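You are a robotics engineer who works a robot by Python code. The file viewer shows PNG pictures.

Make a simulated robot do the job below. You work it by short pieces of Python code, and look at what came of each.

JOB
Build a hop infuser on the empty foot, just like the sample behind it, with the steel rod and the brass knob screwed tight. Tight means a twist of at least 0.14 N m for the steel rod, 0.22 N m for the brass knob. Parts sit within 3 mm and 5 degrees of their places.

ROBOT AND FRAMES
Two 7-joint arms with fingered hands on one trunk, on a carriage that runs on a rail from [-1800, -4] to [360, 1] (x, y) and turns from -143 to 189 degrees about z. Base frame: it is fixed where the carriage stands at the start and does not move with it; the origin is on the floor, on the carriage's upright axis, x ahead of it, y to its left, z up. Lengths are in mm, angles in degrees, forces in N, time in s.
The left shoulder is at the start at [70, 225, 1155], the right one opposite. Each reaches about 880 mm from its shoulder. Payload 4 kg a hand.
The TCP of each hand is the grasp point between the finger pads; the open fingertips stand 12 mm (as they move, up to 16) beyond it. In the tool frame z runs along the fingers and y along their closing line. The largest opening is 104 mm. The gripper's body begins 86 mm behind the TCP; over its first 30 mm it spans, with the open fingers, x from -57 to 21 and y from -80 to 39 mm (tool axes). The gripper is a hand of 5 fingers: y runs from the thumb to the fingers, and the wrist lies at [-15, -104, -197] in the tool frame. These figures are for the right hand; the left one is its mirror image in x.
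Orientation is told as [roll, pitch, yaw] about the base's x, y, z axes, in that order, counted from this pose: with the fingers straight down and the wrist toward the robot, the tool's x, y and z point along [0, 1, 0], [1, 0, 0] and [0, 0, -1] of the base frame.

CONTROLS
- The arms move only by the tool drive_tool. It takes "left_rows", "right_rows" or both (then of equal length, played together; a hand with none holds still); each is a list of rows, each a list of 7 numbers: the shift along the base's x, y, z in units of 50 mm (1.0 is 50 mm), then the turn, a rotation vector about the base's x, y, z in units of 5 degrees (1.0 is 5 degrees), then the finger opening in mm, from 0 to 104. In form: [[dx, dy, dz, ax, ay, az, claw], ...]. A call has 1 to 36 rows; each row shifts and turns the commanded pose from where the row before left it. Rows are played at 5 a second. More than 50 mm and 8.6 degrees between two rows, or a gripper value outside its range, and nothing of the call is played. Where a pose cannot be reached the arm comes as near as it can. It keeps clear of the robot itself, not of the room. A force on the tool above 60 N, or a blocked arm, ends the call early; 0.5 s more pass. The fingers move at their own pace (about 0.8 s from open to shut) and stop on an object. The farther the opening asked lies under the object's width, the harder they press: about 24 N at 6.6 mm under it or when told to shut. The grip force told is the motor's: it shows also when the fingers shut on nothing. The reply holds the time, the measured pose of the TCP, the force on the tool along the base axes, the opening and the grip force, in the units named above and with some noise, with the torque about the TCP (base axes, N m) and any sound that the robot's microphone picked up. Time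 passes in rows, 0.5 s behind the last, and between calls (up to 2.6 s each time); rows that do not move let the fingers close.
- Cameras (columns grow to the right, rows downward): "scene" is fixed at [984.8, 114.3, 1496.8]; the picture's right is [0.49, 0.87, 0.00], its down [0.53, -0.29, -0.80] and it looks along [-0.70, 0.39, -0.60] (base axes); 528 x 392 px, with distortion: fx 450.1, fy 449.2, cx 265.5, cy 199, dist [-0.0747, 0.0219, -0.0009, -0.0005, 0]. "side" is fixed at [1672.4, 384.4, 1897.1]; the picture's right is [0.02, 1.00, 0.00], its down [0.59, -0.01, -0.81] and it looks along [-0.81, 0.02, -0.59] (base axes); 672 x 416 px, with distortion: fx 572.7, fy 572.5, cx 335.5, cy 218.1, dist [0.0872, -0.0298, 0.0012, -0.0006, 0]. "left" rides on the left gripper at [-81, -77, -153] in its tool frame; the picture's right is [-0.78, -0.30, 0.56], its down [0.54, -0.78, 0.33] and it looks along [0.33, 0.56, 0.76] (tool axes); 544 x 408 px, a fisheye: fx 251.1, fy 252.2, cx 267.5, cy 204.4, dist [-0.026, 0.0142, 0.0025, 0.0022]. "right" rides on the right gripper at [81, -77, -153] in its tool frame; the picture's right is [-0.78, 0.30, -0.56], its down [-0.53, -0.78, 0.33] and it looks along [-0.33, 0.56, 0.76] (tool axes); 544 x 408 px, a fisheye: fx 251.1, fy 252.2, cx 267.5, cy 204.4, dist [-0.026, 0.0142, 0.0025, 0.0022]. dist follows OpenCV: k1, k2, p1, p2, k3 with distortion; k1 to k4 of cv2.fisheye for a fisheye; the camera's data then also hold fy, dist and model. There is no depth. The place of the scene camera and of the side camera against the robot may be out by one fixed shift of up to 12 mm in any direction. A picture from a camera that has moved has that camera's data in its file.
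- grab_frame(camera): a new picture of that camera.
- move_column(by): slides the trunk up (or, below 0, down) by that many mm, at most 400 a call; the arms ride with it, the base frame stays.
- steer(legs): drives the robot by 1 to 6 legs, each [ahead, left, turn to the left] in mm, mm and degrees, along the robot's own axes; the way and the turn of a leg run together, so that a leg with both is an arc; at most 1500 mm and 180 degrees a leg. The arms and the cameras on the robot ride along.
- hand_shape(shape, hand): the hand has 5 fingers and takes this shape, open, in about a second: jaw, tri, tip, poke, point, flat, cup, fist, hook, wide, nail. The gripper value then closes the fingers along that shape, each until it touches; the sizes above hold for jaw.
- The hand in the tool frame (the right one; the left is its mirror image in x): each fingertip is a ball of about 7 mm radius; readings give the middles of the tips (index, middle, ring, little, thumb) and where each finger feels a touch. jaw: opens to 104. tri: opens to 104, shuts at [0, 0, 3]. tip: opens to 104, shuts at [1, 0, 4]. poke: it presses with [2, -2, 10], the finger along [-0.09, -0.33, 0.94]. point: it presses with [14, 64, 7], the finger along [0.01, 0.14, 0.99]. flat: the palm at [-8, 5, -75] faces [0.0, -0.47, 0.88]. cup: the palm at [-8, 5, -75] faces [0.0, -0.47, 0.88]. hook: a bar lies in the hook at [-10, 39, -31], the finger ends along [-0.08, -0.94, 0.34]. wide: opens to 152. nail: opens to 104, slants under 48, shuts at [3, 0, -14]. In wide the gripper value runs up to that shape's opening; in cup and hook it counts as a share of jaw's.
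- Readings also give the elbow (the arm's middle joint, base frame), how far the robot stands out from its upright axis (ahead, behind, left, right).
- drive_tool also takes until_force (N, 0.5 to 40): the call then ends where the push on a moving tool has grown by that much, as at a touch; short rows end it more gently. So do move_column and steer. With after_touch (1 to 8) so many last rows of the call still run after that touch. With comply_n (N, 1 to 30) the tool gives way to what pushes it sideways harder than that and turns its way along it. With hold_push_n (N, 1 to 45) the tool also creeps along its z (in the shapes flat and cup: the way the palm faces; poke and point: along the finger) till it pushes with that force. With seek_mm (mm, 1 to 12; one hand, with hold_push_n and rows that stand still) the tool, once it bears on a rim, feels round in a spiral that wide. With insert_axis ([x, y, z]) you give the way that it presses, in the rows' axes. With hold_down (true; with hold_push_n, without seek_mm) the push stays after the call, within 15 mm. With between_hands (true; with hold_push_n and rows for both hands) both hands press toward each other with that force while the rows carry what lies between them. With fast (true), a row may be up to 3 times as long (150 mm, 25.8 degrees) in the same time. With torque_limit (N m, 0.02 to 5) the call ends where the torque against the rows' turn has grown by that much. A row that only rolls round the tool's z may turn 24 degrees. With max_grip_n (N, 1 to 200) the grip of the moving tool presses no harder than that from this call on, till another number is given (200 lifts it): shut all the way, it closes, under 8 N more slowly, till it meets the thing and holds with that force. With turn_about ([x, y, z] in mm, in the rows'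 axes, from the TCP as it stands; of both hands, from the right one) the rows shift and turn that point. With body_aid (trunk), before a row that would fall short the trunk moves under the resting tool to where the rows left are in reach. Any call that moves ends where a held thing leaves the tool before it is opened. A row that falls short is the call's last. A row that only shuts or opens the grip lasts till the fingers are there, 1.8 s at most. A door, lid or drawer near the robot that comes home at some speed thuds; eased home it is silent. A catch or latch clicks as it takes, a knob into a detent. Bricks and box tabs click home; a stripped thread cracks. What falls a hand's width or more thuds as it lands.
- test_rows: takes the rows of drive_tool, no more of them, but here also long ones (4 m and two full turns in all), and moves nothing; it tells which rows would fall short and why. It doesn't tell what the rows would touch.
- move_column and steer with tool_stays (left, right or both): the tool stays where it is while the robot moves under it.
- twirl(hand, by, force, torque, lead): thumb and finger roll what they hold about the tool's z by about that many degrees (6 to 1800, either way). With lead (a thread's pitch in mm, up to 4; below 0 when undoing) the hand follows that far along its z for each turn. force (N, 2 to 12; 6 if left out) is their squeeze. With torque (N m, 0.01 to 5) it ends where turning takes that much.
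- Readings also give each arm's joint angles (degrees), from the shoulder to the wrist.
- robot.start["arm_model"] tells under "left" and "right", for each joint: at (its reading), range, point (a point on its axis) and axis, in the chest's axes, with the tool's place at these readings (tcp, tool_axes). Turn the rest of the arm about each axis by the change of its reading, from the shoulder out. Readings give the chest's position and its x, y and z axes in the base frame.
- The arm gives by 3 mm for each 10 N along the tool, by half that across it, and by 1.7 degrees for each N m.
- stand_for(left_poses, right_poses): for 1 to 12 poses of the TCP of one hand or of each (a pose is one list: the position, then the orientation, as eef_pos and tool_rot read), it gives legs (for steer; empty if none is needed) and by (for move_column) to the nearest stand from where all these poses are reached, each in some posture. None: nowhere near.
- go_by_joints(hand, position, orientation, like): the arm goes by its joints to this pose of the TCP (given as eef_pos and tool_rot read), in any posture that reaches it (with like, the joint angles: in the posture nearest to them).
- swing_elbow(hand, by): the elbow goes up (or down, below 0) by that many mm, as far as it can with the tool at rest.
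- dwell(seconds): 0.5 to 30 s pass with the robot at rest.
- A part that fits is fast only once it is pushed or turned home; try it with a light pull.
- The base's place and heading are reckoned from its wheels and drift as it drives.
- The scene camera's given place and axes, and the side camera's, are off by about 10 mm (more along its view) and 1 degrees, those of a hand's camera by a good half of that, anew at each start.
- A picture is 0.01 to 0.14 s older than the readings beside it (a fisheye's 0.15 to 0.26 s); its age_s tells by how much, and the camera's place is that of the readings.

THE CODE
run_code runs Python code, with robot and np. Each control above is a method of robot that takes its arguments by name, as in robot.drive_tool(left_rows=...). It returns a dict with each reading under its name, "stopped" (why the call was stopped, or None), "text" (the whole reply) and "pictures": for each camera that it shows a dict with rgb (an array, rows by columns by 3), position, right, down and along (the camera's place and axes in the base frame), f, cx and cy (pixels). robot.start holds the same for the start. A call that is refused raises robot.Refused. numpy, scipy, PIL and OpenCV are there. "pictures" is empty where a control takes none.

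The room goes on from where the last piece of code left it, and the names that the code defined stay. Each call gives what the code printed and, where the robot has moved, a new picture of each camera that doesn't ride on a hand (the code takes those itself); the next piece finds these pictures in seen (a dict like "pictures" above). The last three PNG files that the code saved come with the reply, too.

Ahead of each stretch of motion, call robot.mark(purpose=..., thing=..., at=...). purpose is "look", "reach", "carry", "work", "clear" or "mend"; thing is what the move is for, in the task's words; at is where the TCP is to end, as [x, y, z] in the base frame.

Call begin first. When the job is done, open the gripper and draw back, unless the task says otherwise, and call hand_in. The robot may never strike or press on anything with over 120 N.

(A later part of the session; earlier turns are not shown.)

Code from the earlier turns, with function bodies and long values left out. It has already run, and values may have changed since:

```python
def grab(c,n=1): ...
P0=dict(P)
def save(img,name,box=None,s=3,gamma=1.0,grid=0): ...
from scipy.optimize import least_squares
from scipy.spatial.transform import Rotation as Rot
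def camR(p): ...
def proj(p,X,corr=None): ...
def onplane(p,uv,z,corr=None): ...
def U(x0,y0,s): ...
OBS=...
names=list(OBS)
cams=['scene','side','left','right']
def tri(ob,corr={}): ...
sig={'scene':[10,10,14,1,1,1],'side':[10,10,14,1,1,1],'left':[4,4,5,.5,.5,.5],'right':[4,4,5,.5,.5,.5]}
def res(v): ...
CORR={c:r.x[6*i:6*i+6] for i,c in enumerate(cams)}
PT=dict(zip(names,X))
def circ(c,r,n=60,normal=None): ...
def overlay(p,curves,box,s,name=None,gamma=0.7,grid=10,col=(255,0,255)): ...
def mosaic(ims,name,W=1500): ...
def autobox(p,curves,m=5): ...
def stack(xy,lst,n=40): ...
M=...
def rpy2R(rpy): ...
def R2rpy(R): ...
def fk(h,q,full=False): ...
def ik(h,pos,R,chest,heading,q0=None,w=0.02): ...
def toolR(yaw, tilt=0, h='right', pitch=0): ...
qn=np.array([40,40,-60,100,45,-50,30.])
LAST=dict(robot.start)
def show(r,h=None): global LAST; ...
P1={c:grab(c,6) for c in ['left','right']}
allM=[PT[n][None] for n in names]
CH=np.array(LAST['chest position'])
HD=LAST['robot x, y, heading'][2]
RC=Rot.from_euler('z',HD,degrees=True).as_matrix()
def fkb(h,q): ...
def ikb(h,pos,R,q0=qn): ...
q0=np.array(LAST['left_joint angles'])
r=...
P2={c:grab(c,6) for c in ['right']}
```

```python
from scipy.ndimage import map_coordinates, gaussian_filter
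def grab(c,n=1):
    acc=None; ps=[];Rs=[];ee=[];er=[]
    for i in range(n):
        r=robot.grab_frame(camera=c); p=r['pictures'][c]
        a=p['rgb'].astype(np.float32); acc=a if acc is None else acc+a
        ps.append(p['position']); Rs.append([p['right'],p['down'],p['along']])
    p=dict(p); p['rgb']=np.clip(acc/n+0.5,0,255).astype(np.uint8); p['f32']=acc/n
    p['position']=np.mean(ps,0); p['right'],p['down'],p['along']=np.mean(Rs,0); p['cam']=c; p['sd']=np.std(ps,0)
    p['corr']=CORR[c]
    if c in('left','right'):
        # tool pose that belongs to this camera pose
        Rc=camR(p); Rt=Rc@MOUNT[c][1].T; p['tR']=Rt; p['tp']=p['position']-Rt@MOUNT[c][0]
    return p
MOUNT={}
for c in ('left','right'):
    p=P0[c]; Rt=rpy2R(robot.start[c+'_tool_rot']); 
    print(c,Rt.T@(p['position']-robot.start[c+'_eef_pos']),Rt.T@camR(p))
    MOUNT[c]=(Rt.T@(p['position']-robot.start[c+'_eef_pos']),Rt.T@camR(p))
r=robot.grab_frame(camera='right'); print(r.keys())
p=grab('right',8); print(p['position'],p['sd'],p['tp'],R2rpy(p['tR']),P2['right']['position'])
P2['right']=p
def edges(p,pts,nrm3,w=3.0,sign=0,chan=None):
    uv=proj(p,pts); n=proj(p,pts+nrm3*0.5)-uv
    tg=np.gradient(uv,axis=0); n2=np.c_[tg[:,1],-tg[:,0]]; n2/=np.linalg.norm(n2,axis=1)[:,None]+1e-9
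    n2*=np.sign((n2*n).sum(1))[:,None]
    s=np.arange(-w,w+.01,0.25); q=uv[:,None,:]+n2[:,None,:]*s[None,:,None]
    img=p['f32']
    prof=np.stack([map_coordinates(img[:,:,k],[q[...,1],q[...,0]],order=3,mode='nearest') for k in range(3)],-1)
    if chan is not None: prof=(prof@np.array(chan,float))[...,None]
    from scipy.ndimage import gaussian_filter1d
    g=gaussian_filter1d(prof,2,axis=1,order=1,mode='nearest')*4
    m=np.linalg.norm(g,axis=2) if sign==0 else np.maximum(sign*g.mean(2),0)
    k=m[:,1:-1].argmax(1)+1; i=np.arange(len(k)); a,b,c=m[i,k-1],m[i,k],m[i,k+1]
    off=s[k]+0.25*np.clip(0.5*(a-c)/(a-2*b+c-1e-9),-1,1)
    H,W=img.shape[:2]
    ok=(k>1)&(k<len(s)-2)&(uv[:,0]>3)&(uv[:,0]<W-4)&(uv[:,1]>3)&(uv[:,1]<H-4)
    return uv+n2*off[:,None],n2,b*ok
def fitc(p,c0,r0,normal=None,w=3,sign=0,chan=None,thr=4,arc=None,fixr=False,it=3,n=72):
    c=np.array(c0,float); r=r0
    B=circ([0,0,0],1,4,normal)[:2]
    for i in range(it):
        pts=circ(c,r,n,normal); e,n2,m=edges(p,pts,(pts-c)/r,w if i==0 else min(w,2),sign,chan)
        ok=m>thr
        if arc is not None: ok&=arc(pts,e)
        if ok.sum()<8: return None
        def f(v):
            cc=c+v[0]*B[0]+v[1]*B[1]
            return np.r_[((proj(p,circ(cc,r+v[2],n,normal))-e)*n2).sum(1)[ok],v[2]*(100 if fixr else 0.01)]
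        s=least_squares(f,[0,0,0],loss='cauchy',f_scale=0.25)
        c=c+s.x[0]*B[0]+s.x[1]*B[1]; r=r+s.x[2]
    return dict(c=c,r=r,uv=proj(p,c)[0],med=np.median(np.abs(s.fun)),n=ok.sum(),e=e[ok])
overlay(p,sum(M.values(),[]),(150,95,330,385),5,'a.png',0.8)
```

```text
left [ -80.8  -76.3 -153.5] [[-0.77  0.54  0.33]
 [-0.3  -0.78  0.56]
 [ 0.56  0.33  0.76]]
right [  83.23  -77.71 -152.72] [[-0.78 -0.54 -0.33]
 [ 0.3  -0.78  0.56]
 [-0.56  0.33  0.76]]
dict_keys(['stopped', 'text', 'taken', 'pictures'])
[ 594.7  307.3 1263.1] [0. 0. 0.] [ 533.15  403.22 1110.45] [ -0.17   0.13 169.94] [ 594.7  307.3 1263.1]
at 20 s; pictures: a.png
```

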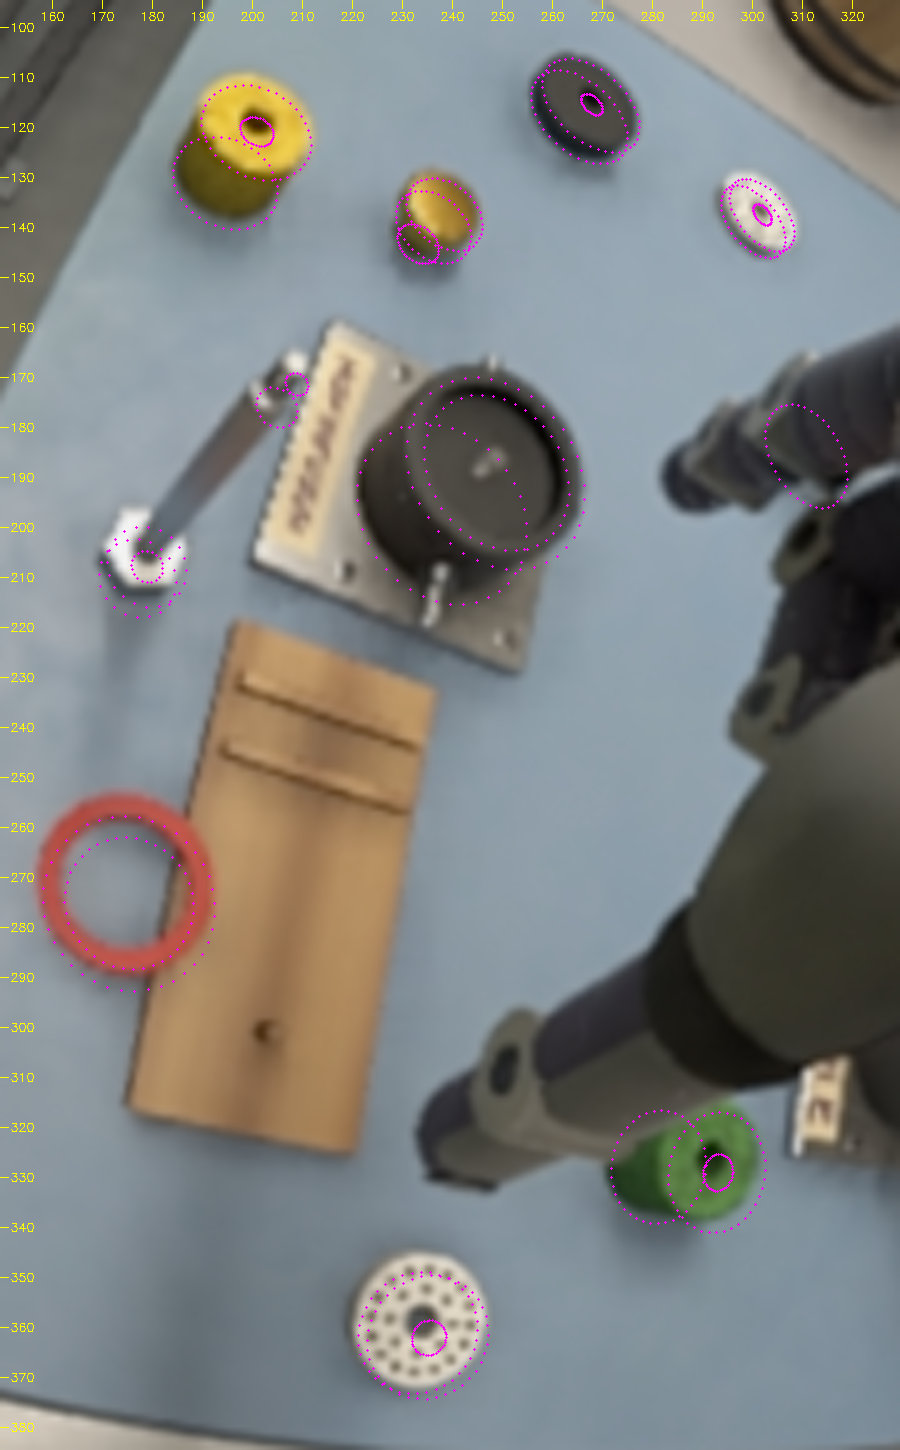

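```python
r=robot.grab_frame(camera='right'); print(r['text'],r['taken'])
for c,p,tp,rot in [('left',P0['left'],[332.0, 469.7, 1169.5],[0,0,0]),('left',P1['left'],[-127.3, 335.0, 1390.2],[0,0,89.8]),('right',P0['right'],[510.9, 94.4, 1144.3],[.1,.1,-.1]),('right',P1['right'],[249.0, 512.1, 1364.4],[0,0,89.8]),('right',P2['right'],[535.8, 398.7, 1108.8],[0,0,170.1])]:
    Rt=rpy2R(rot); m=np.array([81 if c=='right' else -81,-77,-153.])
    print(c,Rt.T@(p['position']-tp),'world d',p['position']-tp-Rt@m, np.round(Rot.from_matrix(Rt.T@camR(p)).as_euler('xyz',degrees=True),2))
print([a for a in dir(robot) if not a.startswith('_')])
```

```text
taken 
left [ -80.8  -76.3 -153.5] world d [0.7 0.2 0.5] [  23.55  -33.89 -158.92]
left [ -81.77  -76.42 -153.1 ] world d [0.77 0.58 0.1 ] [  23.48  -33.85 -158.97]
right [  83.23  -77.71 -152.72] world d [-0.71  2.23 -0.28] [ 23.68  33.81 159.04]
right [  81.74  -75.99 -153.2 ] world d [-0.73  1.02  0.2 ] [ 23.54  33.85 159.04]
right [  79.91  -73.74 -154.3 ] world d [-3.03  1.63  1.3 ] [ 23.46  33.92 159.08]
['Refused', 'start']
at 22 s; pictures: none, as the robot has not moved
```

```python
for i in range(2):
    r=show(robot.dwell(seconds=0.5)); print(r['chest position'],r['robot x, y, heading'])
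p=grab('right',1); print(p['position'], p['position']-rpy2R(r['right_tool_rot'])@[81,-77,-153])
p=grab('left',1); print(p['position'], p['position']-rpy2R(r['left_tool_rot'])@[-81,-77,-153])
print(r['text'])
```

```text
t 24.2 stopped: None
  left pos [-127.7, 334.3, 1389.0] rot [0.0, 0.0, 89.8] F [0.4, -0.4, 0.6] T [-0.02, 0.0, 0.0] w 103.7 gf 0.0 q [-8.7, 77.5, 66.5, 118.9, 92.0, -111.7, 18.7]
  right pos [535.7, 399.2, 1108.8] rot [-0.1, 0.0, 170.1] F [-0.5, -0.2, -0.4] T [-0.02, 0.0, -0.01] w 97.5 gf 0.0 q [47.4, 68.3, -54.3, 124.8, 94.5, -62.4, -33.1]
   | left_mean force: [-0.07, 0.17, 0.38]
   | right_mean force: [0.07, 0.34, -0.3]
[340.2, 1.6, 1375.6] [340.2, 1.8, 89.8]
t 24.8 stopped: None
  left pos [-127.7, 334.3, 1389.0] rot [0.0, 0.0, 89.8] F [0.0, -0.1, -0.1] T [0.02, 0.02, -0.03] w 103.7 gf 0.1 q [-8.7, 77.5, 66.5, 118.9, 92.0, -111.7, 18.7]
  right pos [535.7, 399.2, 1108.8] rot [-0.1, 0.0, 170.1] F [0.7, 0.2, 0.3] T [0.05, 0.01, 0.02] w 97.5 gf 0.1 q [47.4, 68.3, -54.3, 124.8, 94.5, -62.4, -33.1]
   | left_mean force: [0.16, -0.16, -0.02]
   | right_mean force: [0.19, -0.32, 0.16]
[340.2, 1.6, 1375.6] [340.2, 1.8, 89.8]
[ 594.7  307.3 1263.1] [ 532.82  400.6  1110.24]
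[ -46.3  258.  1543.2] [-127.03  335.28 1390.2 ]
time: 24.8
left_eef_pos: [-127.7, 334.3, 1389.0]
left_tool_rot: [0.0, 0.0, 89.8]
left_contact_force: [0.0, -0.1, -0.1]
left_mean force: [0.16, -0.16, -0.02]
left_ft_torque: [0.02, 0.02, -0.03]
left_grip_width: 103.7
left_finger_force: 0.1
left_shape: jaw
left_fingertips: [[-6.3, 57.7, 2.7], [10.7, 59.6, 3.7], [27.8, 60.6, 0.2], [42.4, 57.1, -19.9], [0.1, -59.4, 2.6]]
left_joint angles: [-8.7, 77.5, 66.5, 118.9, 92.0, -111.7, 18.7]
left_elbow: [-217.9, 70.0, 1319.0]
right_eef_pos: [535.7, 399.2, 1108.8]
right_tool_rot: [-0.1, 0.0, 170.1]
right_contact_force: [0.7, 0.2, 0.3]
right_mean force: [0.19, -0.32, 0.16]
right_ft_torque: [0.05, 0.01, 0.02]
right_grip_width: 97.5
right_finger_force: 0.1
right_shape: tip
right_fingertips: [[0.2, 57.8, 2.3], [-9.5, -3.7, -46.9], [-25.1, -7.4, -55.3], [-36.0, -8.9, -60.9], [0.3, -59.2, 2.4]]
right_joint angles: [47.4, 68.3, -54.3, 124.8, 94.5, -62.4, -33.1]
right_elbow: [875.7, 178.8, 1284.5]
trunk travel left (down, up): [-870.0, 70.0]
robot x, y, heading: [340.2, 1.8, 89.8]
stands out: [465.0, 228.0, 2361.0, 610.0]
chest position: [340.2, 1.6, 1375.6]
chest axes: [[0.004, 1.0, 0.0], [-1.0, 0.004, 0.0], [0.0, 0.0, 1.0]]
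at 25 s; pictures: scene, side
```

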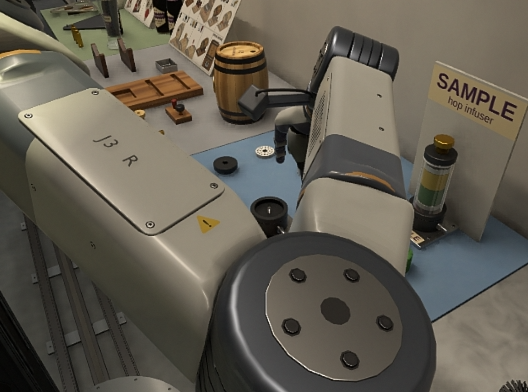

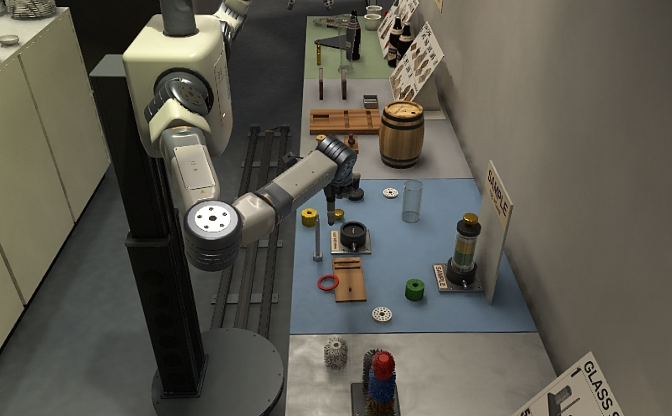

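```python
V={'scene':P0['scene'],'side':P0['side'],'L0':P0['left'],'R0':P0['right'],'L1':P1['left'],'R1':P1['right'],'R2':P2['right']}
for k,c in dict(scene='scene',side='side',L0='left',R0='right',L1='left',R1='right',R2='right').items(): V[k]['cam']=c; V[k]['pos0']=np.array(V[k]['position']); V[k]['R0']=camR(V[k])
O={}
for n in OBS:
    for c,uv in OBS[n].items(): O[(n,{'left':'L0','right':'R0'}.get(c,c))]=(np.array(uv),0.35)
r1=U(85,205,6); l1=U(380,15,6); r2=U(150,95,5)
def add(v,f,d,s=0.35):
    for n,xy in d.items(): O[(n,v)]=(np.array(f(*xy)),s)
add('R1',r1,dict(sieveB=(250,132),cap=(138,380),knob=(340,654),yellow=(304,869),stud=(654,698),pl1=(455,773),pl2=(686,866),pl3=(769,637),sc2=(693,791),sc3=(748,649),b1=(727,877),b2=(778,717),b3=(1039,961),b4=(1080,817),ring=(907,963),sieveA=(1182,786),rodtop=(818,1041),hextop=(692,953)))
add('L1',l1,dict(sieveB=(125,901),cap=(281,1067),knob=(551,1012),yellow=(701,1135),green=(716,403),sknob=(471,77),tubetop=(244,564),pl1=(674,990),pl2=(813,869),b1=(836,845)))
add('R2',r2,dict(yellow=(257,122),cap=(593,100),sieveB=(761,210),knob=(440,203),rodtop=(296,361),hextop=(147,548),stud=(495,454),pl1=(334,320),pl2=(251,559),pl3=(521,672),sc2=(346,570),sc3=(505,638),b1=(236,620),b2=(437,691),b3=(127,1105),b4=(358,1155),ring=(125,882),sieveA=(422,1321),green=(715,1160)))
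PRE={'L0','R0'}
def BA(sv=0.7,sr=0.08,verbose=True,extra=None):
    global CORR,PT,VC,DR
    names=sorted({k[0] for k in O}); vs=list(V); hv=[v for v in vs if V[v]['cam'] in('left','right')]
    byv={v:[k for k in O if k[1]==v] for v in vs}
    idx={v:[names.index(k[0]) for k in byv[v]] for v in vs}
    uvs={v:np.array([O[k][0] for k in byv[v]]) for v in vs}; sg={v:np.array([O[k][1] for k in byv[v]])[:,None] for v in vs}
    def setv(x):
        C={c:x[6*i:6*i+6] for i,c in enumerate(cams)}; dr=x[24:27]; vc=x[27:27+6*len(hv)].reshape(-1,6); X=x[27+6*len(hv):].reshape(-1,3)
        for v in vs:
            p=V[v]; t=p['pos0'].copy(); R=p['R0']
            if v in hv:
                d=vc[hv.index(v)]; t=t+d[:3]; R=Rot.from_rotvec(np.radians(d[3:])).as_matrix()@R
            if v in PRE:
                Rz=Rot.from_euler('z',dr[2],degrees=True).as_matrix(); t=Rz@(t-[340,0,0])+[340+dr[0],dr[1],0]; R=Rz@R
            p['position']=t; p['right'],p['down'],p['along']=R.T; p['corr']=C[p['cam']]
        return C,dr,vc,X
    def res(x):
        C,dr,vc,X=setv(x); r=[]
        for v in vs:
            if len(idx[v]): r.append(((proj(V[v],X[idx[v]])-uvs[v])/sg[v]).ravel())
        for c in cams: r.append(C[c]/np.array(sig[c]))
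        r.append(dr/np.array([4,2,0.5])); r.append((vc/np.array([sv]*3+[sr]*3)).ravel())
        g=lambda n:X[names.index(n)]
        r.append(np.array([g(a)[2]-g(b)[2] for a,b in [('yellow','green'),('sieveA','sieveB'),('pl1','spl1'),('pl2','spl2'),('pl1','pl2'),('pl3','pl2'),('b1','b3'),('b2','b4'),('b1','b2')]])/0.4)
        r.append((g('rodtop')-g('hextop'))[:2]/0.3); r.append((g('tubetop')-g('tubebot'))[:2]/0.3); r.append((g('stud')-g('footrim'))[:2]/0.2)
        if extra: r.append(extra(g,C))
        return np.concatenate(r)
    x0=np.r_[np.concatenate([CORR[c] for c in cams]),DR,np.concatenate([VC.get(v,np.zeros(6)) for v in hv]),np.concatenate([PT[n] for n in names])]
    s=least_squares(res,x0,loss='soft_l1',max_nfev=25)
    C,dr,vc,X=setv(s.x); CORR=C; DR=dr; VC=dict(zip(hv,vc)); PT.update(dict(zip(names,X)))
    if verbose:
        print('cost',s.cost); [print(c,C[c]) for c in C]; print('drift',dr)
        for v in vs:
            e=proj(V[v],X[idx[v]])-uvs[v]; print(v,VC.get(v),'rms %.2f'%np.sqrt((e**2).mean()),[(k[0],np.round(a,1).tolist()) for k,a in zip(byv[v],e) if np.abs(a).max()>0.7])
        for n in names: print(n,PT[n],end='; ')
        print()
DR=np.zeros(3); VC={}
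BA(sv=1.5)
```

```text
cost 41.20580266519931
scene [-10.97   3.08  12.04  -0.91  -0.15   1.09]
side [-6.31 -9.5  -1.97  0.    0.   -0.25]
left [ 2.39 -0.18  0.28 -0.01  0.35 -0.54]
right [-0.27  1.52 -4.69 -0.3  -0.13 -0.1 ]
drift [ 0.17  0.04 -0.02]
scene None rms 0.18 []
side None rms 0.22 []
L0 [-0.02 -0.24 -0.3  -0.   -0.    0.03] rms 0.23 [('sc3', [1.0, -0.1])]
R0 [ 0.04  0.26 -0.34 -0.01  0.02 -0.03] rms 0.12 []
L1 [-0.   -0.03  0.12 -0.   -0.01 -0.02] rms 0.09 []
R1 [-0.17 -0.09  0.09 -0.01 -0.    0.02] rms 0.19 []
R2 [ 0.36  0.36  0.41 -0.01  0.02  0.01] rms 0.33 [('sc3', [1.0, 0.4])]
b1 [435.54 395.11 870.75]; b2 [431.12 474.49 870.89]; b3 [604.51 402.71 870.74]; b4 [601.17 481.62 870.96]; cap [117.12 473.5  883.2 ]; footrim [358.41 457.28 914.6 ]; green [580.05 606.68 901.64]; hextop [429.06 355.94 879.05]; knob [238.82 416.62 890.47]; pl1 [305.73 392.96 872.68]; pl2 [413.63 393.41 872.81]; pl3 [412.16 506.73 872.7 ]; ring [535.25 383.73 872.45]; rodtop [ 429.14  355.99 1017.2 ]; sc2 [403.98 427.58 875.88]; sc3 [403.26 497.53 875.5 ]; sieveA [655.26 516.43 873.47]; sieveB [106.5  591.02 873.5 ]; sknob [ 516.73  738.16 1069.42]; spl1 [465.32 672.55 872.66]; spl2 [572.85 673.86 872.89]; stud [358.46 457.27 916.42]; tubebot [235.44 640.49 866.15]; tubetop [235.42 640.42 981.55]; yellow [257.8  329.86 901.62];
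at 25 s; pictures: none, as the robot has not moved
```

```python
MOUNT={c:(np.array([s*81,-77,-153.]),Rot.from_euler('xyz',[23.53,s*33.87,s*159.02],degrees=True).as_matrix()) for c,s in(('right',1),('left',-1))}
def toolpose(p):
    c=p['cam']; Rt=p.get('R0',camR(p))@MOUNT[c][1].T; return p.get('pos0',p['position'])-Rt@MOUNT[c][0],Rt
def campos(p): return p['position']+camR(p)@p['corr'][:3]
def ball(p,c,r,n=36): return circ(c,r,n,np.array(c)-campos(p))
def tipcurves(p,tips,r=7):
    Rt=camR(p)@MOUNT[p['cam']][1].T; tp=p['position']-Rt@MOUNT[p['cam']][0]
    return [ball(p,tp+Rt@np.array(t),r) for t in tips]
tips=np.array(LAST['right_fingertips'])[[0,4]]
p=V['R2']; cs=tipcurves(p,tips)
ims=[overlay(p,[c],autobox(p,[c],22),10) for c in cs]
p=V['L1']; cs=tipcurves(p,np.array(LAST['left_fingertips'])[[0,4]])
ims+=[overlay(p,[c],autobox(p,[c],22),10) for c in cs]
mosaic(ims,'a.png')
```

```text
at 25 s; pictures: a.png
```

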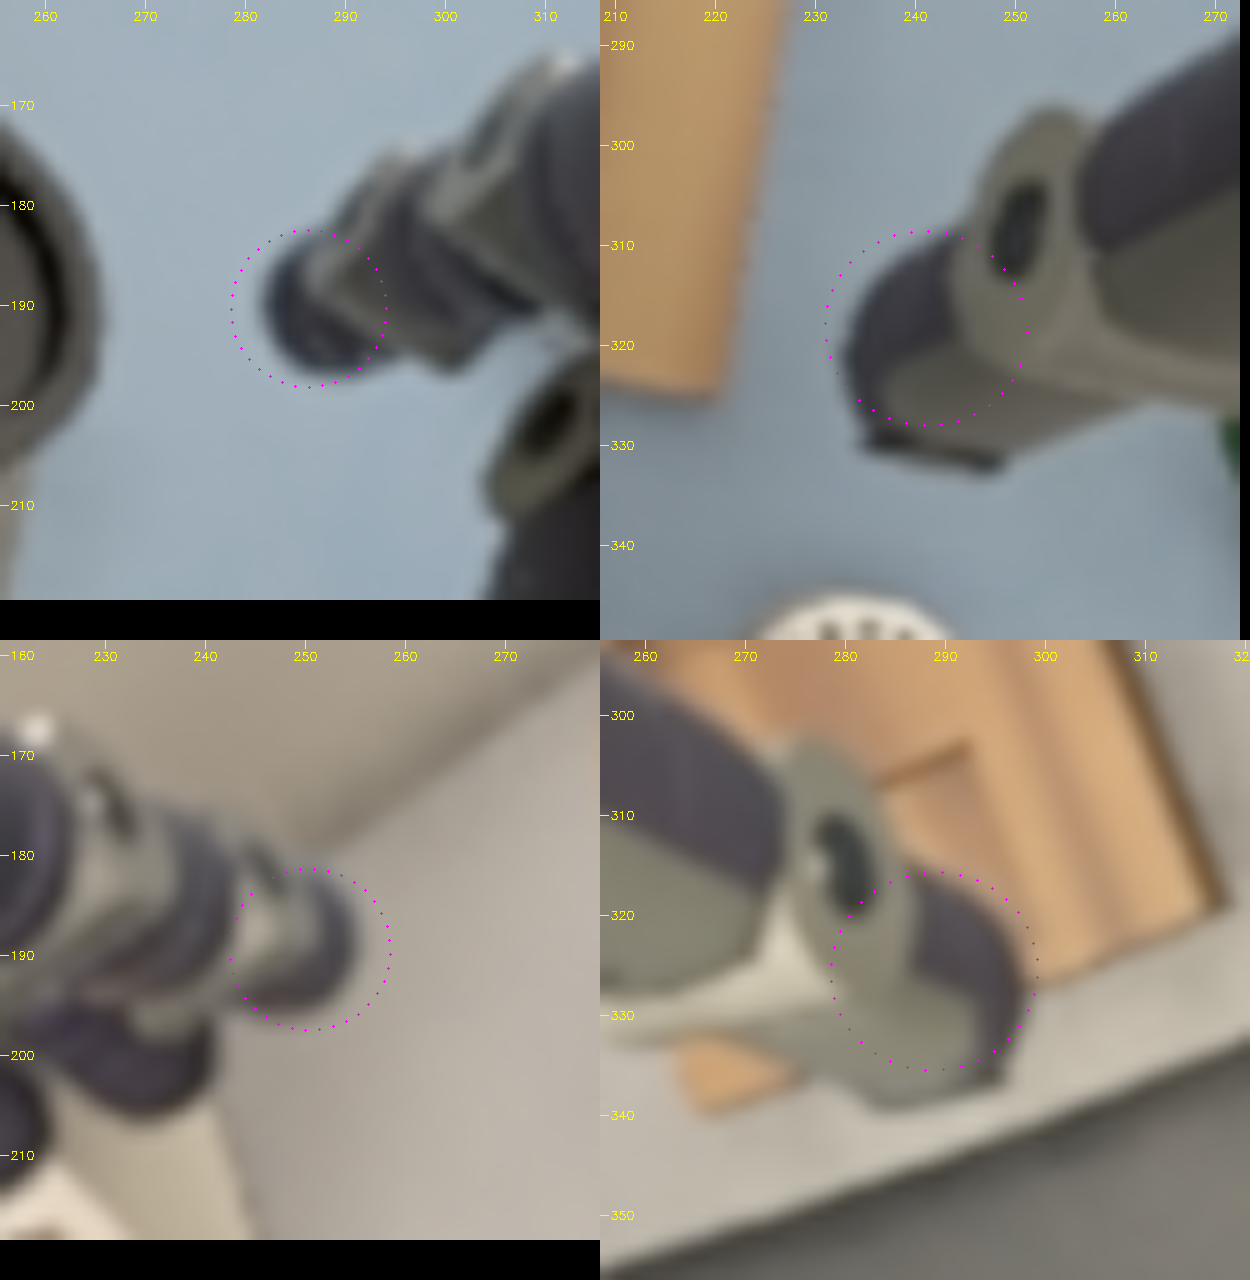

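```python
from scipy.spatial.transform import Slerp
from scipy.interpolate import PchipInterpolator
def pose(h):
    p=robot.grab_frame(camera=h)['pictures'][h]; Rt=camR(p)@MOUNT[h][1].T
    return np.array(p['position'])-Rt@MOUNT[h][0],Rt
GRIP={'left':104,'right':104}
def path(h,wps,step=30,astep=6,n=None,ease=True,start=None):
    """wps: list of (pos,R or None,grip or None); smooth curve through them"""
    p0,Rs0=start if start is not None else pose(h)
    ps=[np.array(p0)];Rs=[Rs0];gs=[GRIP[h]]
    for w in wps:
        ps.append(np.array(w[0],float)); Rs.append(Rs[-1] if len(w)<2 or w[1] is None else w[1]); gs.append(gs[-1] if len(w)<3 or w[2] is None else w[2])
    d=[max(np.linalg.norm(ps[i+1]-ps[i])/step,np.degrees(Rot.from_matrix(Rs[i+1]@Rs[i].T).magnitude())/astep,1e-3) for i in range(len(ps)-1)]
    s=np.r_[0,np.cumsum(d)]; N=n or max(1,int(np.ceil(s[-1]*(1.25 if ease else 1))))
    u=np.linspace(0,1,N+1)
    if ease and N>2:
        uu=np.linspace(0,1,401); v=np.minimum(1,0.25+np.minimum(uu,1-uu)/0.25); cum=np.cumsum(v)-v[0]; u=np.interp(u,uu,cum/cum[-1])
    t=np.clip(u*s[-1],0,s[-1])
    Pp=PchipInterpolator(s,np.array(ps))(t); RR=Slerp(s,Rot.from_matrix(np.array(Rs)))(t); G=np.interp(t,s,gs)
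    rows=[list((Pp[i+1]-Pp[i])/50)+list(np.degrees((RR[i+1]*RR[i].inv()).as_rotvec())/5)+[float(G[i+1])] for i in range(N)]
    return [[float(x) for x in r] for r in rows]
def drive(h,rows,**kw):
    r=robot.drive_tool(**{h+'_rows':rows},**kw); GRIP[h]=rows[-1][6]; show(r,h)
    p,R=pose(h); print('  cam-pose',p,R2rpy(R),'tips',np.array(r[h+'_fingertips'])[[0,4]].tolist()); return r
def test(h,rows):
    print(len(rows),'rows:',robot.test_rows(**{h+'_rows':rows})['text'])
def newview(name,c,n=6):
    p=grab(c,n); p['pos0']=np.array(p['position']); p['R0']=camR(p); V[name]=p; return p
GRIP['right']=97
rows=path('right',[([535.3,383.7,915],toolR(180),74)])
test('right',rows)
robot.mark(purpose='reach',thing='red ring',at=[535,384,915])
r=drive('right',rows)
p=newview('R3','right')
ringn=[0.005,-0.13,1]
def model():
    return {'ring':[circ(PT['ring'],r,60,ringn) for r in (29,21.5)],'foot':stack(PT['footrim'],[(PT['footrim'][2],74),(PT['footrim'][2],60),(PT['stud'][2],6)],60),
    'rod':stack(PT['hextop'],[(PT['hextop'][2],30),(PT['rodtop'][2],6)],20),'pts':[PT[n][None] for n in PT]}
overlay(p,sum(model().values(),[]),(0,0,544,408),3,'a.png',0.8,grid=20)
```

```text
9 rows: every row is in reach
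right fingertips at the last pose, as now bent (base frame): [[479.0, 383.0, 913.0], [541.0, 392.0, 962.0], [544.0, 408.0, 970.0], [546.0, 419.0, 976.0], [597.0, 383.0, 913.0]]
t 29.6 stopped: None
  right pos [535.7, 382.9, 914.8] rot [0.3, 0.1, -179.8] F [-0.4, 0.6, -0.1] T [0.02, 0.0, -0.04] w 75.0 gf 0.1 q [30.7, 58.4, -63.3, 106.3, 88.0, -50.7, -60.5]
   | right joints allow a turn about the tool's z of: [180.0, -190.0]
  cam-pose [535.1  385.18 915.62] [   0.22    0.05 -179.98] tips [[0.4, 44.0, 3.8], [0.2, -44.3, 3.5]]
at 30 s; pictures: scene, side, a.png
```

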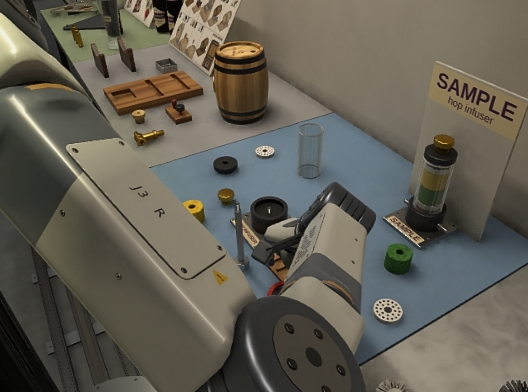

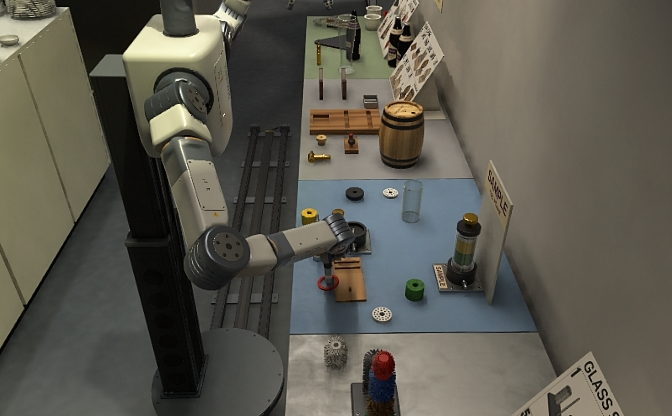

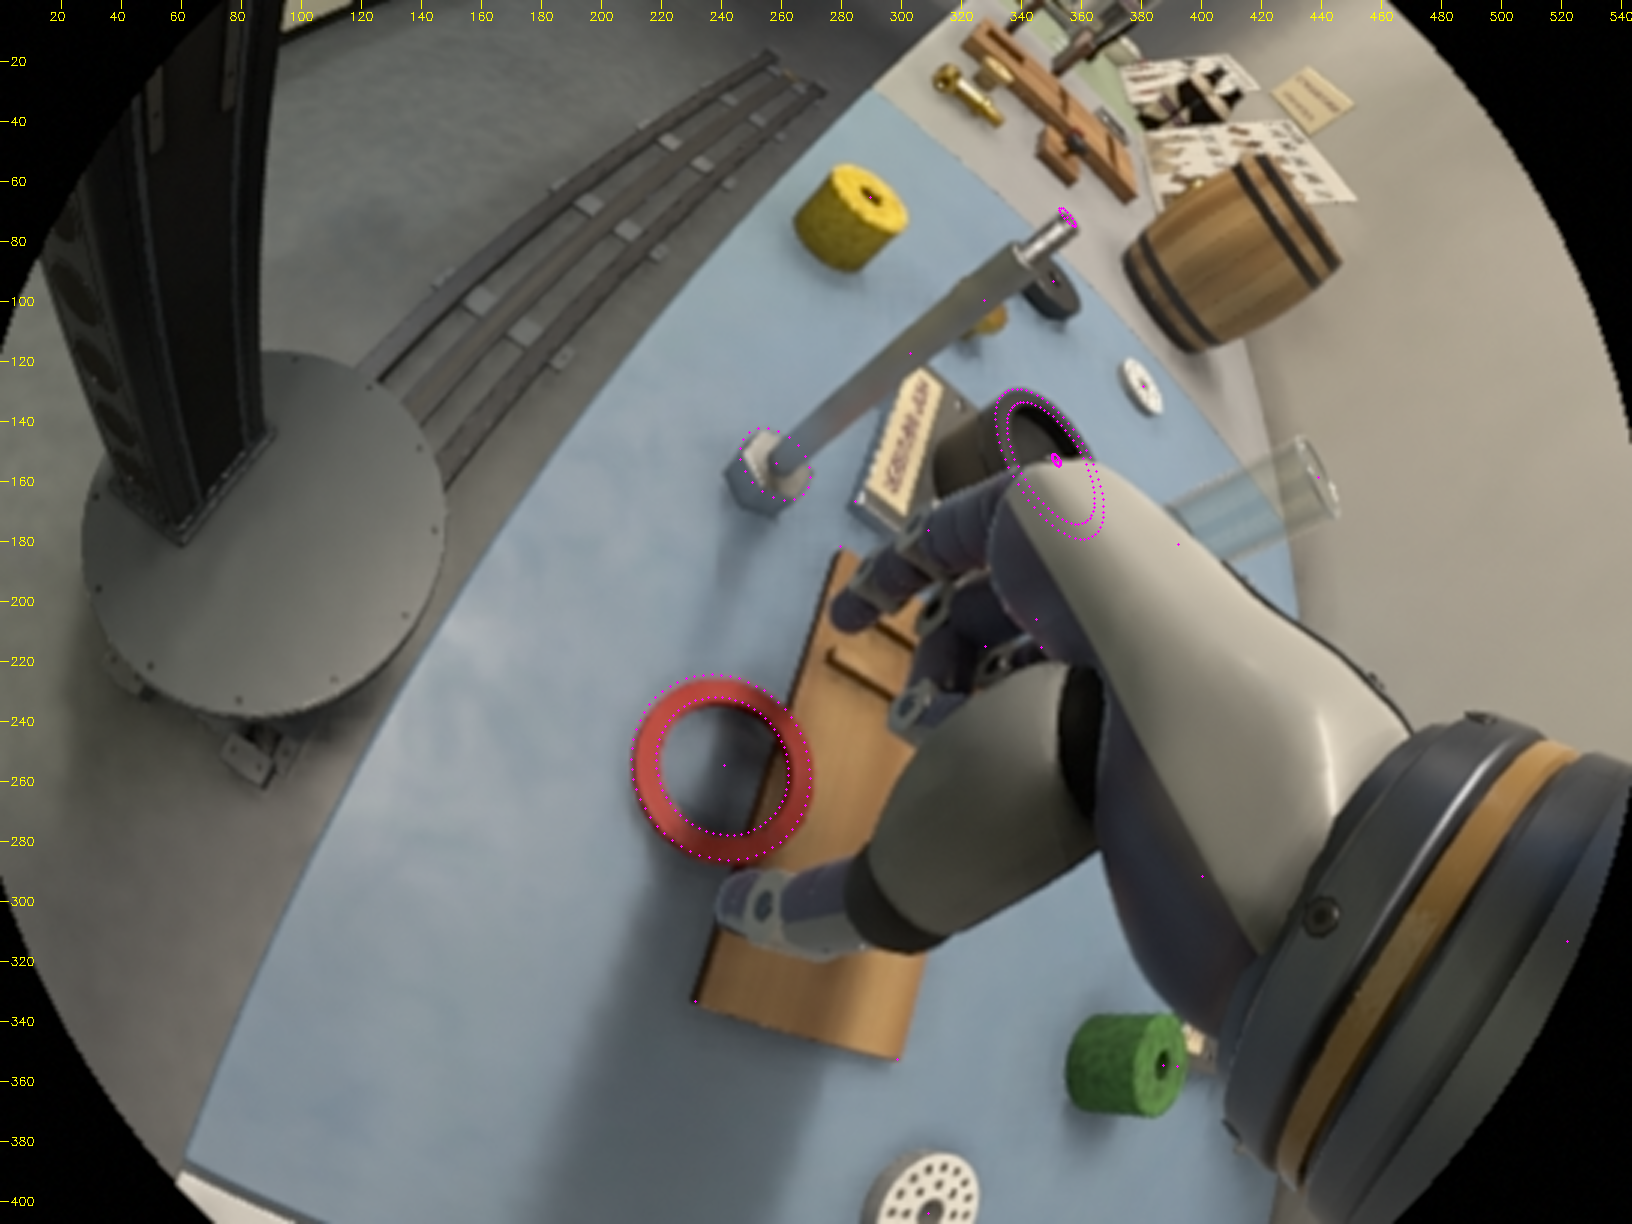

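```python
p=V['R3']
RED=[1,-0.5,-0.5]
for v in ['scene','L0','R0','R1','R2','R3']:
    a=fitc(V[v],PT['ring'],29,ringn,chan=RED,sign=-1,w=3); b=fitc(V[v],PT['ring'],21.5,ringn,chan=RED,sign=1,w=3)
    print(v,a['c'],'%.2f %.2f'%(a['r'],a['med']),b['c'],'%.2f %.2f'%(b['r'],b['med']))
i1=save(p['f32'],None,(235,60,370,180),7,0.8,10)
i2=save(p['f32'],None,(200,215,285,300),7,0.8,10)
mosaic([i1,i2],'a.png',1600)
```

```text
scene [535.07 383.66 872.44] 29.31 0.23 [535.02 383.42 872.41] 20.64 0.14
L0 [536.69 384.   872.47] 28.82 0.19 [535.96 383.57 872.42] 19.67 0.16
R0 [535.6  384.54 872.55] 29.03 0.08 [535.5  384.31 872.52] 20.54 0.09
R1 [535.29 382.74 872.32] 29.48 0.07 [534.85 382.38 872.27] 18.86 0.10
R2 [535.24 383.73 872.45] 28.72 0.07 [535.35 383.58 872.43] 20.80 0.03
R3 [535.98 385.06 872.62] 29.25 0.19 [535.72 384.9  872.6 ] 21.13 0.17
at 30 s; pictures: a.png
```

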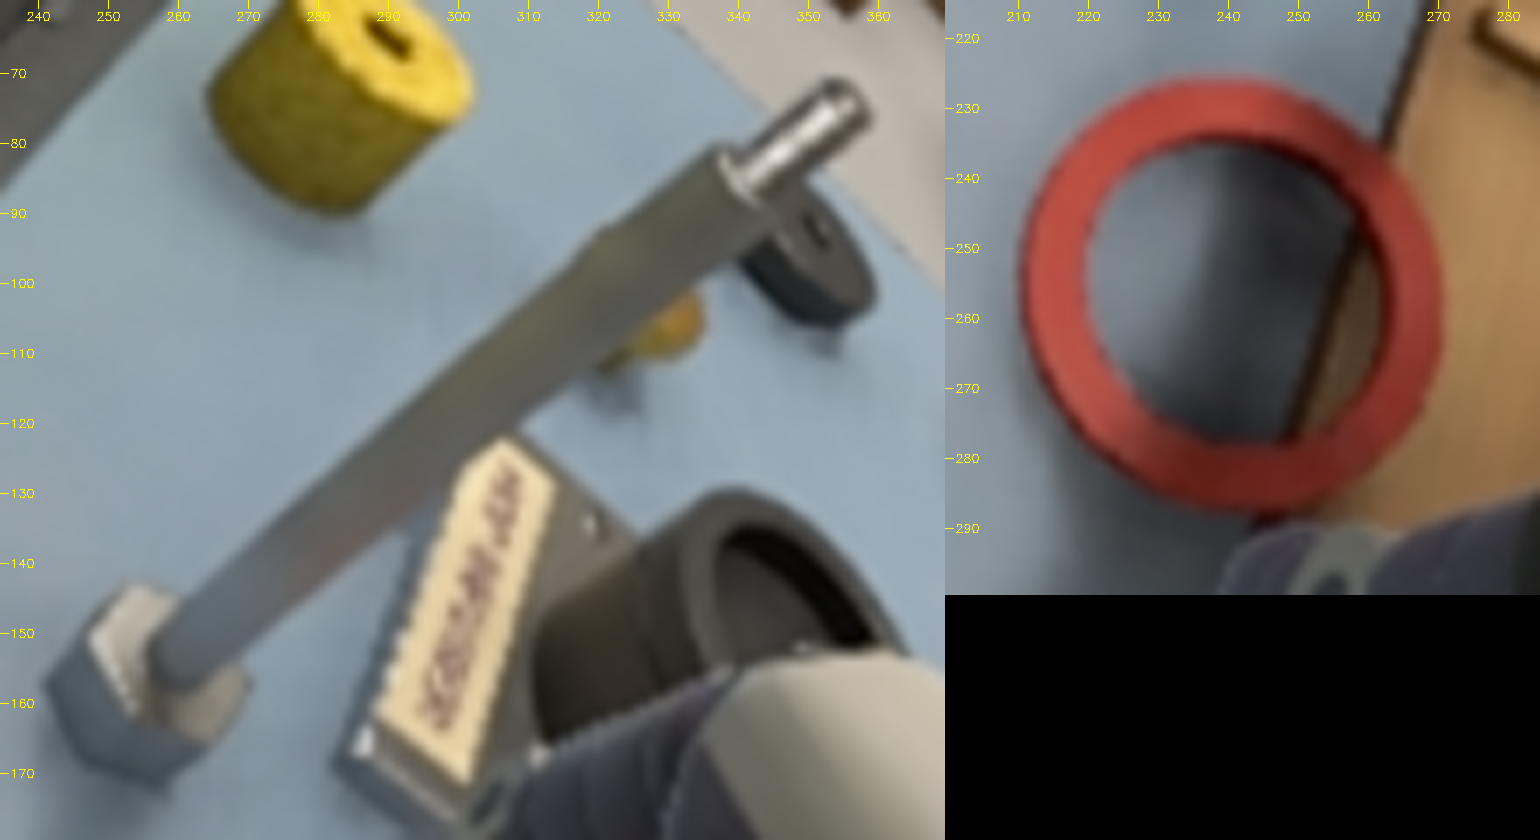

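```python
def rel(d,g,n=1,rot=(0,0,0)): return [[float(d[0]/50/n),float(d[1]/50/n),float(d[2]/50/n),rot[0]/5/n,rot[1]/5/n,rot[2]/5/n,float(g)] for _ in range(n)]
robot.mark(purpose='reach',thing='red ring',at=[535.8,385,875])
rows=rel([0.6,-0.2,-33],72,7)+rel([0,0,-14],72,12)
r=drive('right',rows,until_force=2.0)
print(r['text'][-400:])
p=newview('R4','right',4)
overlay(p,model()['ring']+tipcurves(p,np.array(r['right_fingertips'])[[0,4]]),(200,170,340,330),6,'a.png',0.8)
```

```text
t 33.8 stopped: stopped in row 18 (right hand): the force on the tool changed by as much as was asked; the commanded pose now lies on the row's line, as far along as the tool got
  right pos [537.1, 380.8, 871.3] rot [0.3, 0.1, -179.8] F [-0.2, 0.4, 0.1] T [0.01, 0.0, 0.02] w 73.2 gf 0.1 q [28.0, 55.0, -64.2, 100.0, 87.9, -48.1, -65.7]
   | right_touch: [[2.7, 48.5, 12.1], -, -, -, -]
   | right joints allow a turn about the tool's z of: [190.0, -180.0]
   | stopped in row 18 (right hand): the force on the tool changed by as much as was asked; the commanded pose now lies on the row's line, as far along as the tool got
  cam-pose [536.62 383.49 871.62] [   0.23    0.05 -179.93] tips [[-0.4, 42.3, 4.2], [0.0, -44.0, 3.2]]
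0.0]
trunk travel left (down, up): [-870.0, 70.0]
robot x, y, heading: [340.2, 1.8, 89.8]
stands out: [454.0, 228.0, 2361.0, 570.0]
chest position: [340.2, 1.6, 1375.6]
chest axes: [[0.004, 1.0, 0.0], [-1.0, 0.004, 0.0], [0.0, 0.0, 1.0]]
stopped in row 18 (right hand): the force on the tool changed by as much as was asked; the commanded pose now lies on the row's line, as far along as the tool got
at 34 s; pictures: scene, side, a.png
```

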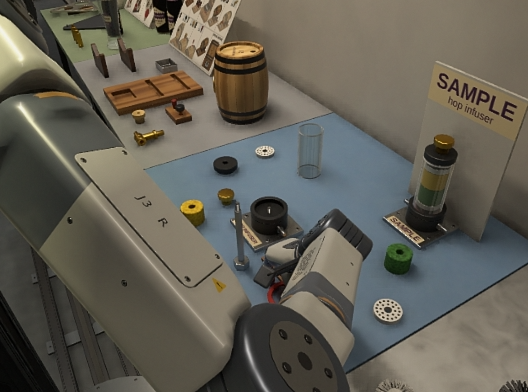

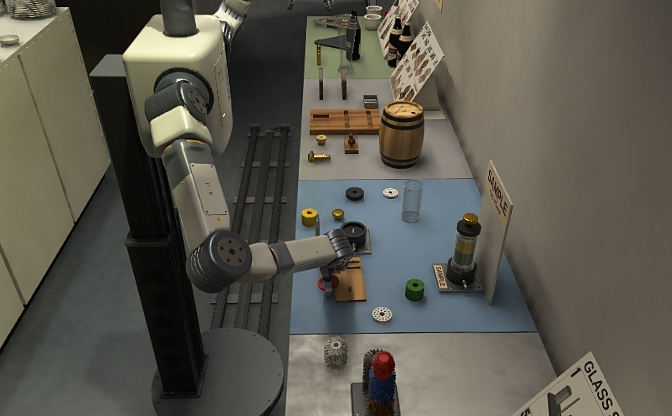

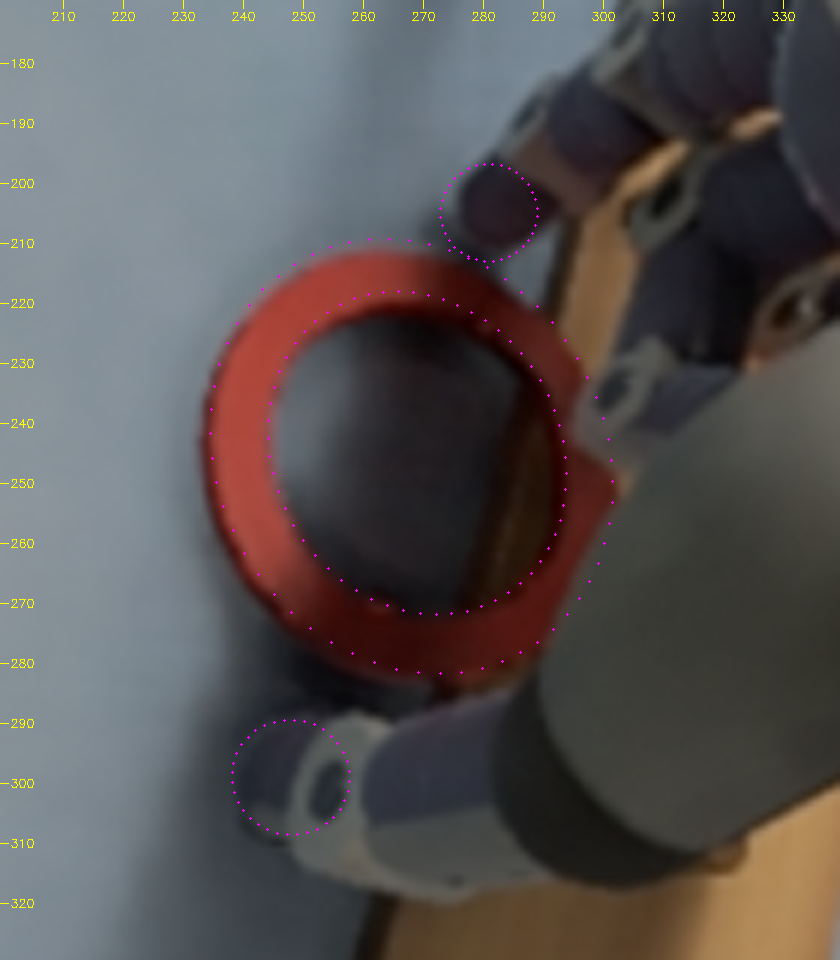

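```python
r3=U(0,0,3); r3z=U(235,60,7)
add('R3',r3,dict(b1=(840,549),b3=(694,1003),b4=(901,1060),sieveB=(1142,386),sieveA=(931,1214),green=(1163,1065)),0.5)
add('R3',r3z,dict(yellow=(387,38),cap=(817,231),rodtop=(852,100),hextop=(178,660)),0.5)
for v in ['scene','L0','R0','R1','R2','R3','R4']:
    a=fitc(V[v],PT['ring'],29,ringn,chan=RED,sign=-1,w=3,thr=2); b=fitc(V[v],PT['ring'],21.2,ringn,chan=RED,sign=1,w=3,thr=2)
    # both fits see top and side, so their middle is the ring's mid-thickness
    O[('ring',v)]=((a['uv']+b['uv'])/2,0.2)
TZ=859.6
def extra(g,C): return np.array([(g('tubebot')[2]-TZ-0.5)/0.5,(g('b1')[2]-TZ-6)/0.5])
BA(sv=0.7,extra=extra)
p=V['R4']; Rt=camR(p)@MOUNT['right'][1].T; tp=p['position']-Rt@MOUNT['right'][0]
print('tcp',tp,'ring in tool',Rt.T@(PT['ring']-tp))
overlay(p,model()['ring']+tipcurves(p,np.array(LAST['right_fingertips'])[[0,4]],6),(200,170,340,330),6,'a.png',0.6)
```

```text
cost 55.21146048370494
scene [-9.76  6.42 14.4  -0.95 -0.21  1.11]
side [-4.81 -6.26 -0.76 -0.02 -0.04 -0.22]
left [ 4.65  1.54  4.16 -0.01  0.37 -0.55]
right [-3.02  2.25 -1.13 -0.36 -0.11 -0.12]
drift [ 0.04 -0.21 -0.01]
scene None rms 0.19 []
side None rms 0.22 []
L0 [-0.01 -0.07 -0.16 -0.01 -0.    0.02] rms 0.23 [('sc3', [0.9, -0.1])]
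R0 [ 0.01  0.04 -0.06 -0.    0.01 -0.02] rms 0.15 []
L1 [-0.04 -0.01  0.04 -0.   -0.01 -0.01] rms 0.10 []
R1 [-0.14  0.03 -0.04  0.    0.01  0.07] rms 0.20 []
R2 [0.74 0.54 0.18 0.01 0.   0.02] rms 0.33 [('sc3', [1.0, 0.4])]
R3 [-0.01 -0.61 -0.37 -0.01 -0.02 -0.07] rms 0.44 [('b3', [1.0, 0.1]), ('hextop', [-0.9, 0.6])]
R4 [-0.33  0.09  0.21  0.01  0.01  0.  ] rms 0.02 []
b1 [435.77 395.31 865.55]; b2 [431.19 474.83 865.79]; b3 [604.76 402.77 865.52]; b4 [601.34 482.14 865.93]; cap [116.93 473.63 878.41]; footrim [358.39 457.61 909.51]; green [580.2  607.15 896.51]; hextop [429.04 356.19 874.51]; knob [238.7  416.85 885.3 ]; pl1 [305.68 393.18 867.52]; pl2 [413.67 393.66 867.65]; pl3 [412.19 507.1  867.55]; ring [535.72 383.85 868.03]; rodtop [ 429.17  356.3  1012.04]; sc2 [404.03 427.87 870.79]; sc3 [403.28 497.89 870.36]; sieveA [655.54 516.94 868.38]; sieveB [106.34 591.23 868.33]; sknob [ 516.8   738.86 1064.33]; spl1 [465.43 673.01 867.49]; spl2 [573.03 674.37 867.73]; stud [358.43 457.59 911.33]; tubebot [235.08 641.05 860.25]; tubetop [235.1  640.96 976.3 ]; yellow [257.7  329.91 896.54]; 
tcp [536.25 383.6  871.86] ring in tool [-0.27  0.53  3.83]
at 34 s; pictures: a.png
```

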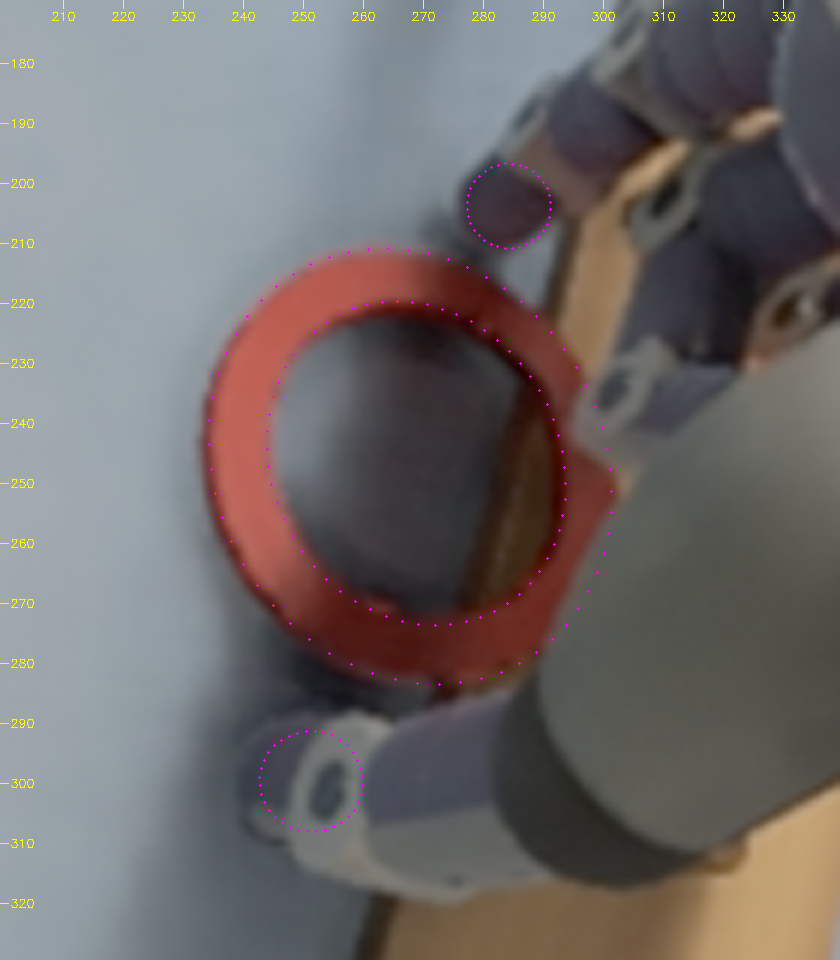

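```python
robot.mark(purpose='reach',thing='red ring',at=[536,384,872])
r=drive('right',rel([0,0,0.3],45,1)+rel([0,0,0],45,4),max_grip_n=6)
p=grab('right',3); i1=save(p['f32'],None,(200,170,340,330),5,0.6,10)
ok=r['right_grip_width']>50 and r['right_finger_force']>2
if ok:
    robot.mark(purpose='carry',thing='red ring',at=[525,400,925])
    r=drive('right',rel([0,0,6],45,1)+rel([0,2,12],45,1)+rel([-2,6,18],45,1)+rel([-4,8,17],45,1))
    p=newview('R5','right',4)
mosaic([i1,save(p['f32'],None,(200,170,340,330),5,0.6,10)],'a.png')
```

```text
t 35.7 stopped: None
  right pos [538.9, 383.0, 871.7] rot [0.3, 0.1, -179.9] F [0.9, 0.7, 1.6] T [0.02, 0.06, -0.02] w 52.9 gf 6.0 q [27.9, 55.1, -64.2, 100.1, 88.0, -48.0, -65.8]
   | left_mean force: [0.1, 0.1, -0.04]
   | right_mean force: [-0.2, -0.01, 0.83]
   | right_touch: [[1.8, 31.4, 5.2], -, -, -, [0.7, -27.1, 2.8]]
   | right joints allow a turn about the tool's z of: [190.0, -190.0]
  cam-pose [536.42 382.77 871.21] [   0.23    0.05 -179.84] tips [[0.0, 33.7, 3.6], [0.1, -32.6, 2.5]]
t 36.9 stopped: None
  right pos [532.8, 399.4, 923.8] rot [0.3, 0.2, -179.8] F [0.0, -0.4, 0.9] T [0.02, 0.01, 0.02] w 52.9 gf 6.8 q [32.4, 56.7, -62.1, 105.0, 88.3, -53.2, -60.0]
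   | right_touch: [[-0.4, 30.1, 4.5], -, -, -, [-0.3, -26.9, 2.8]]
   | right joints allow a turn about the tool's z of: [180.0, -180.0]
  cam-pose [530.73 400.65 923.84] [   0.18    0.08 -179.88] tips [[0.0, 33.7, 3.6], [0.1, -32.6, 2.5]]
at 37 s; pictures: scene, side, a.png
```

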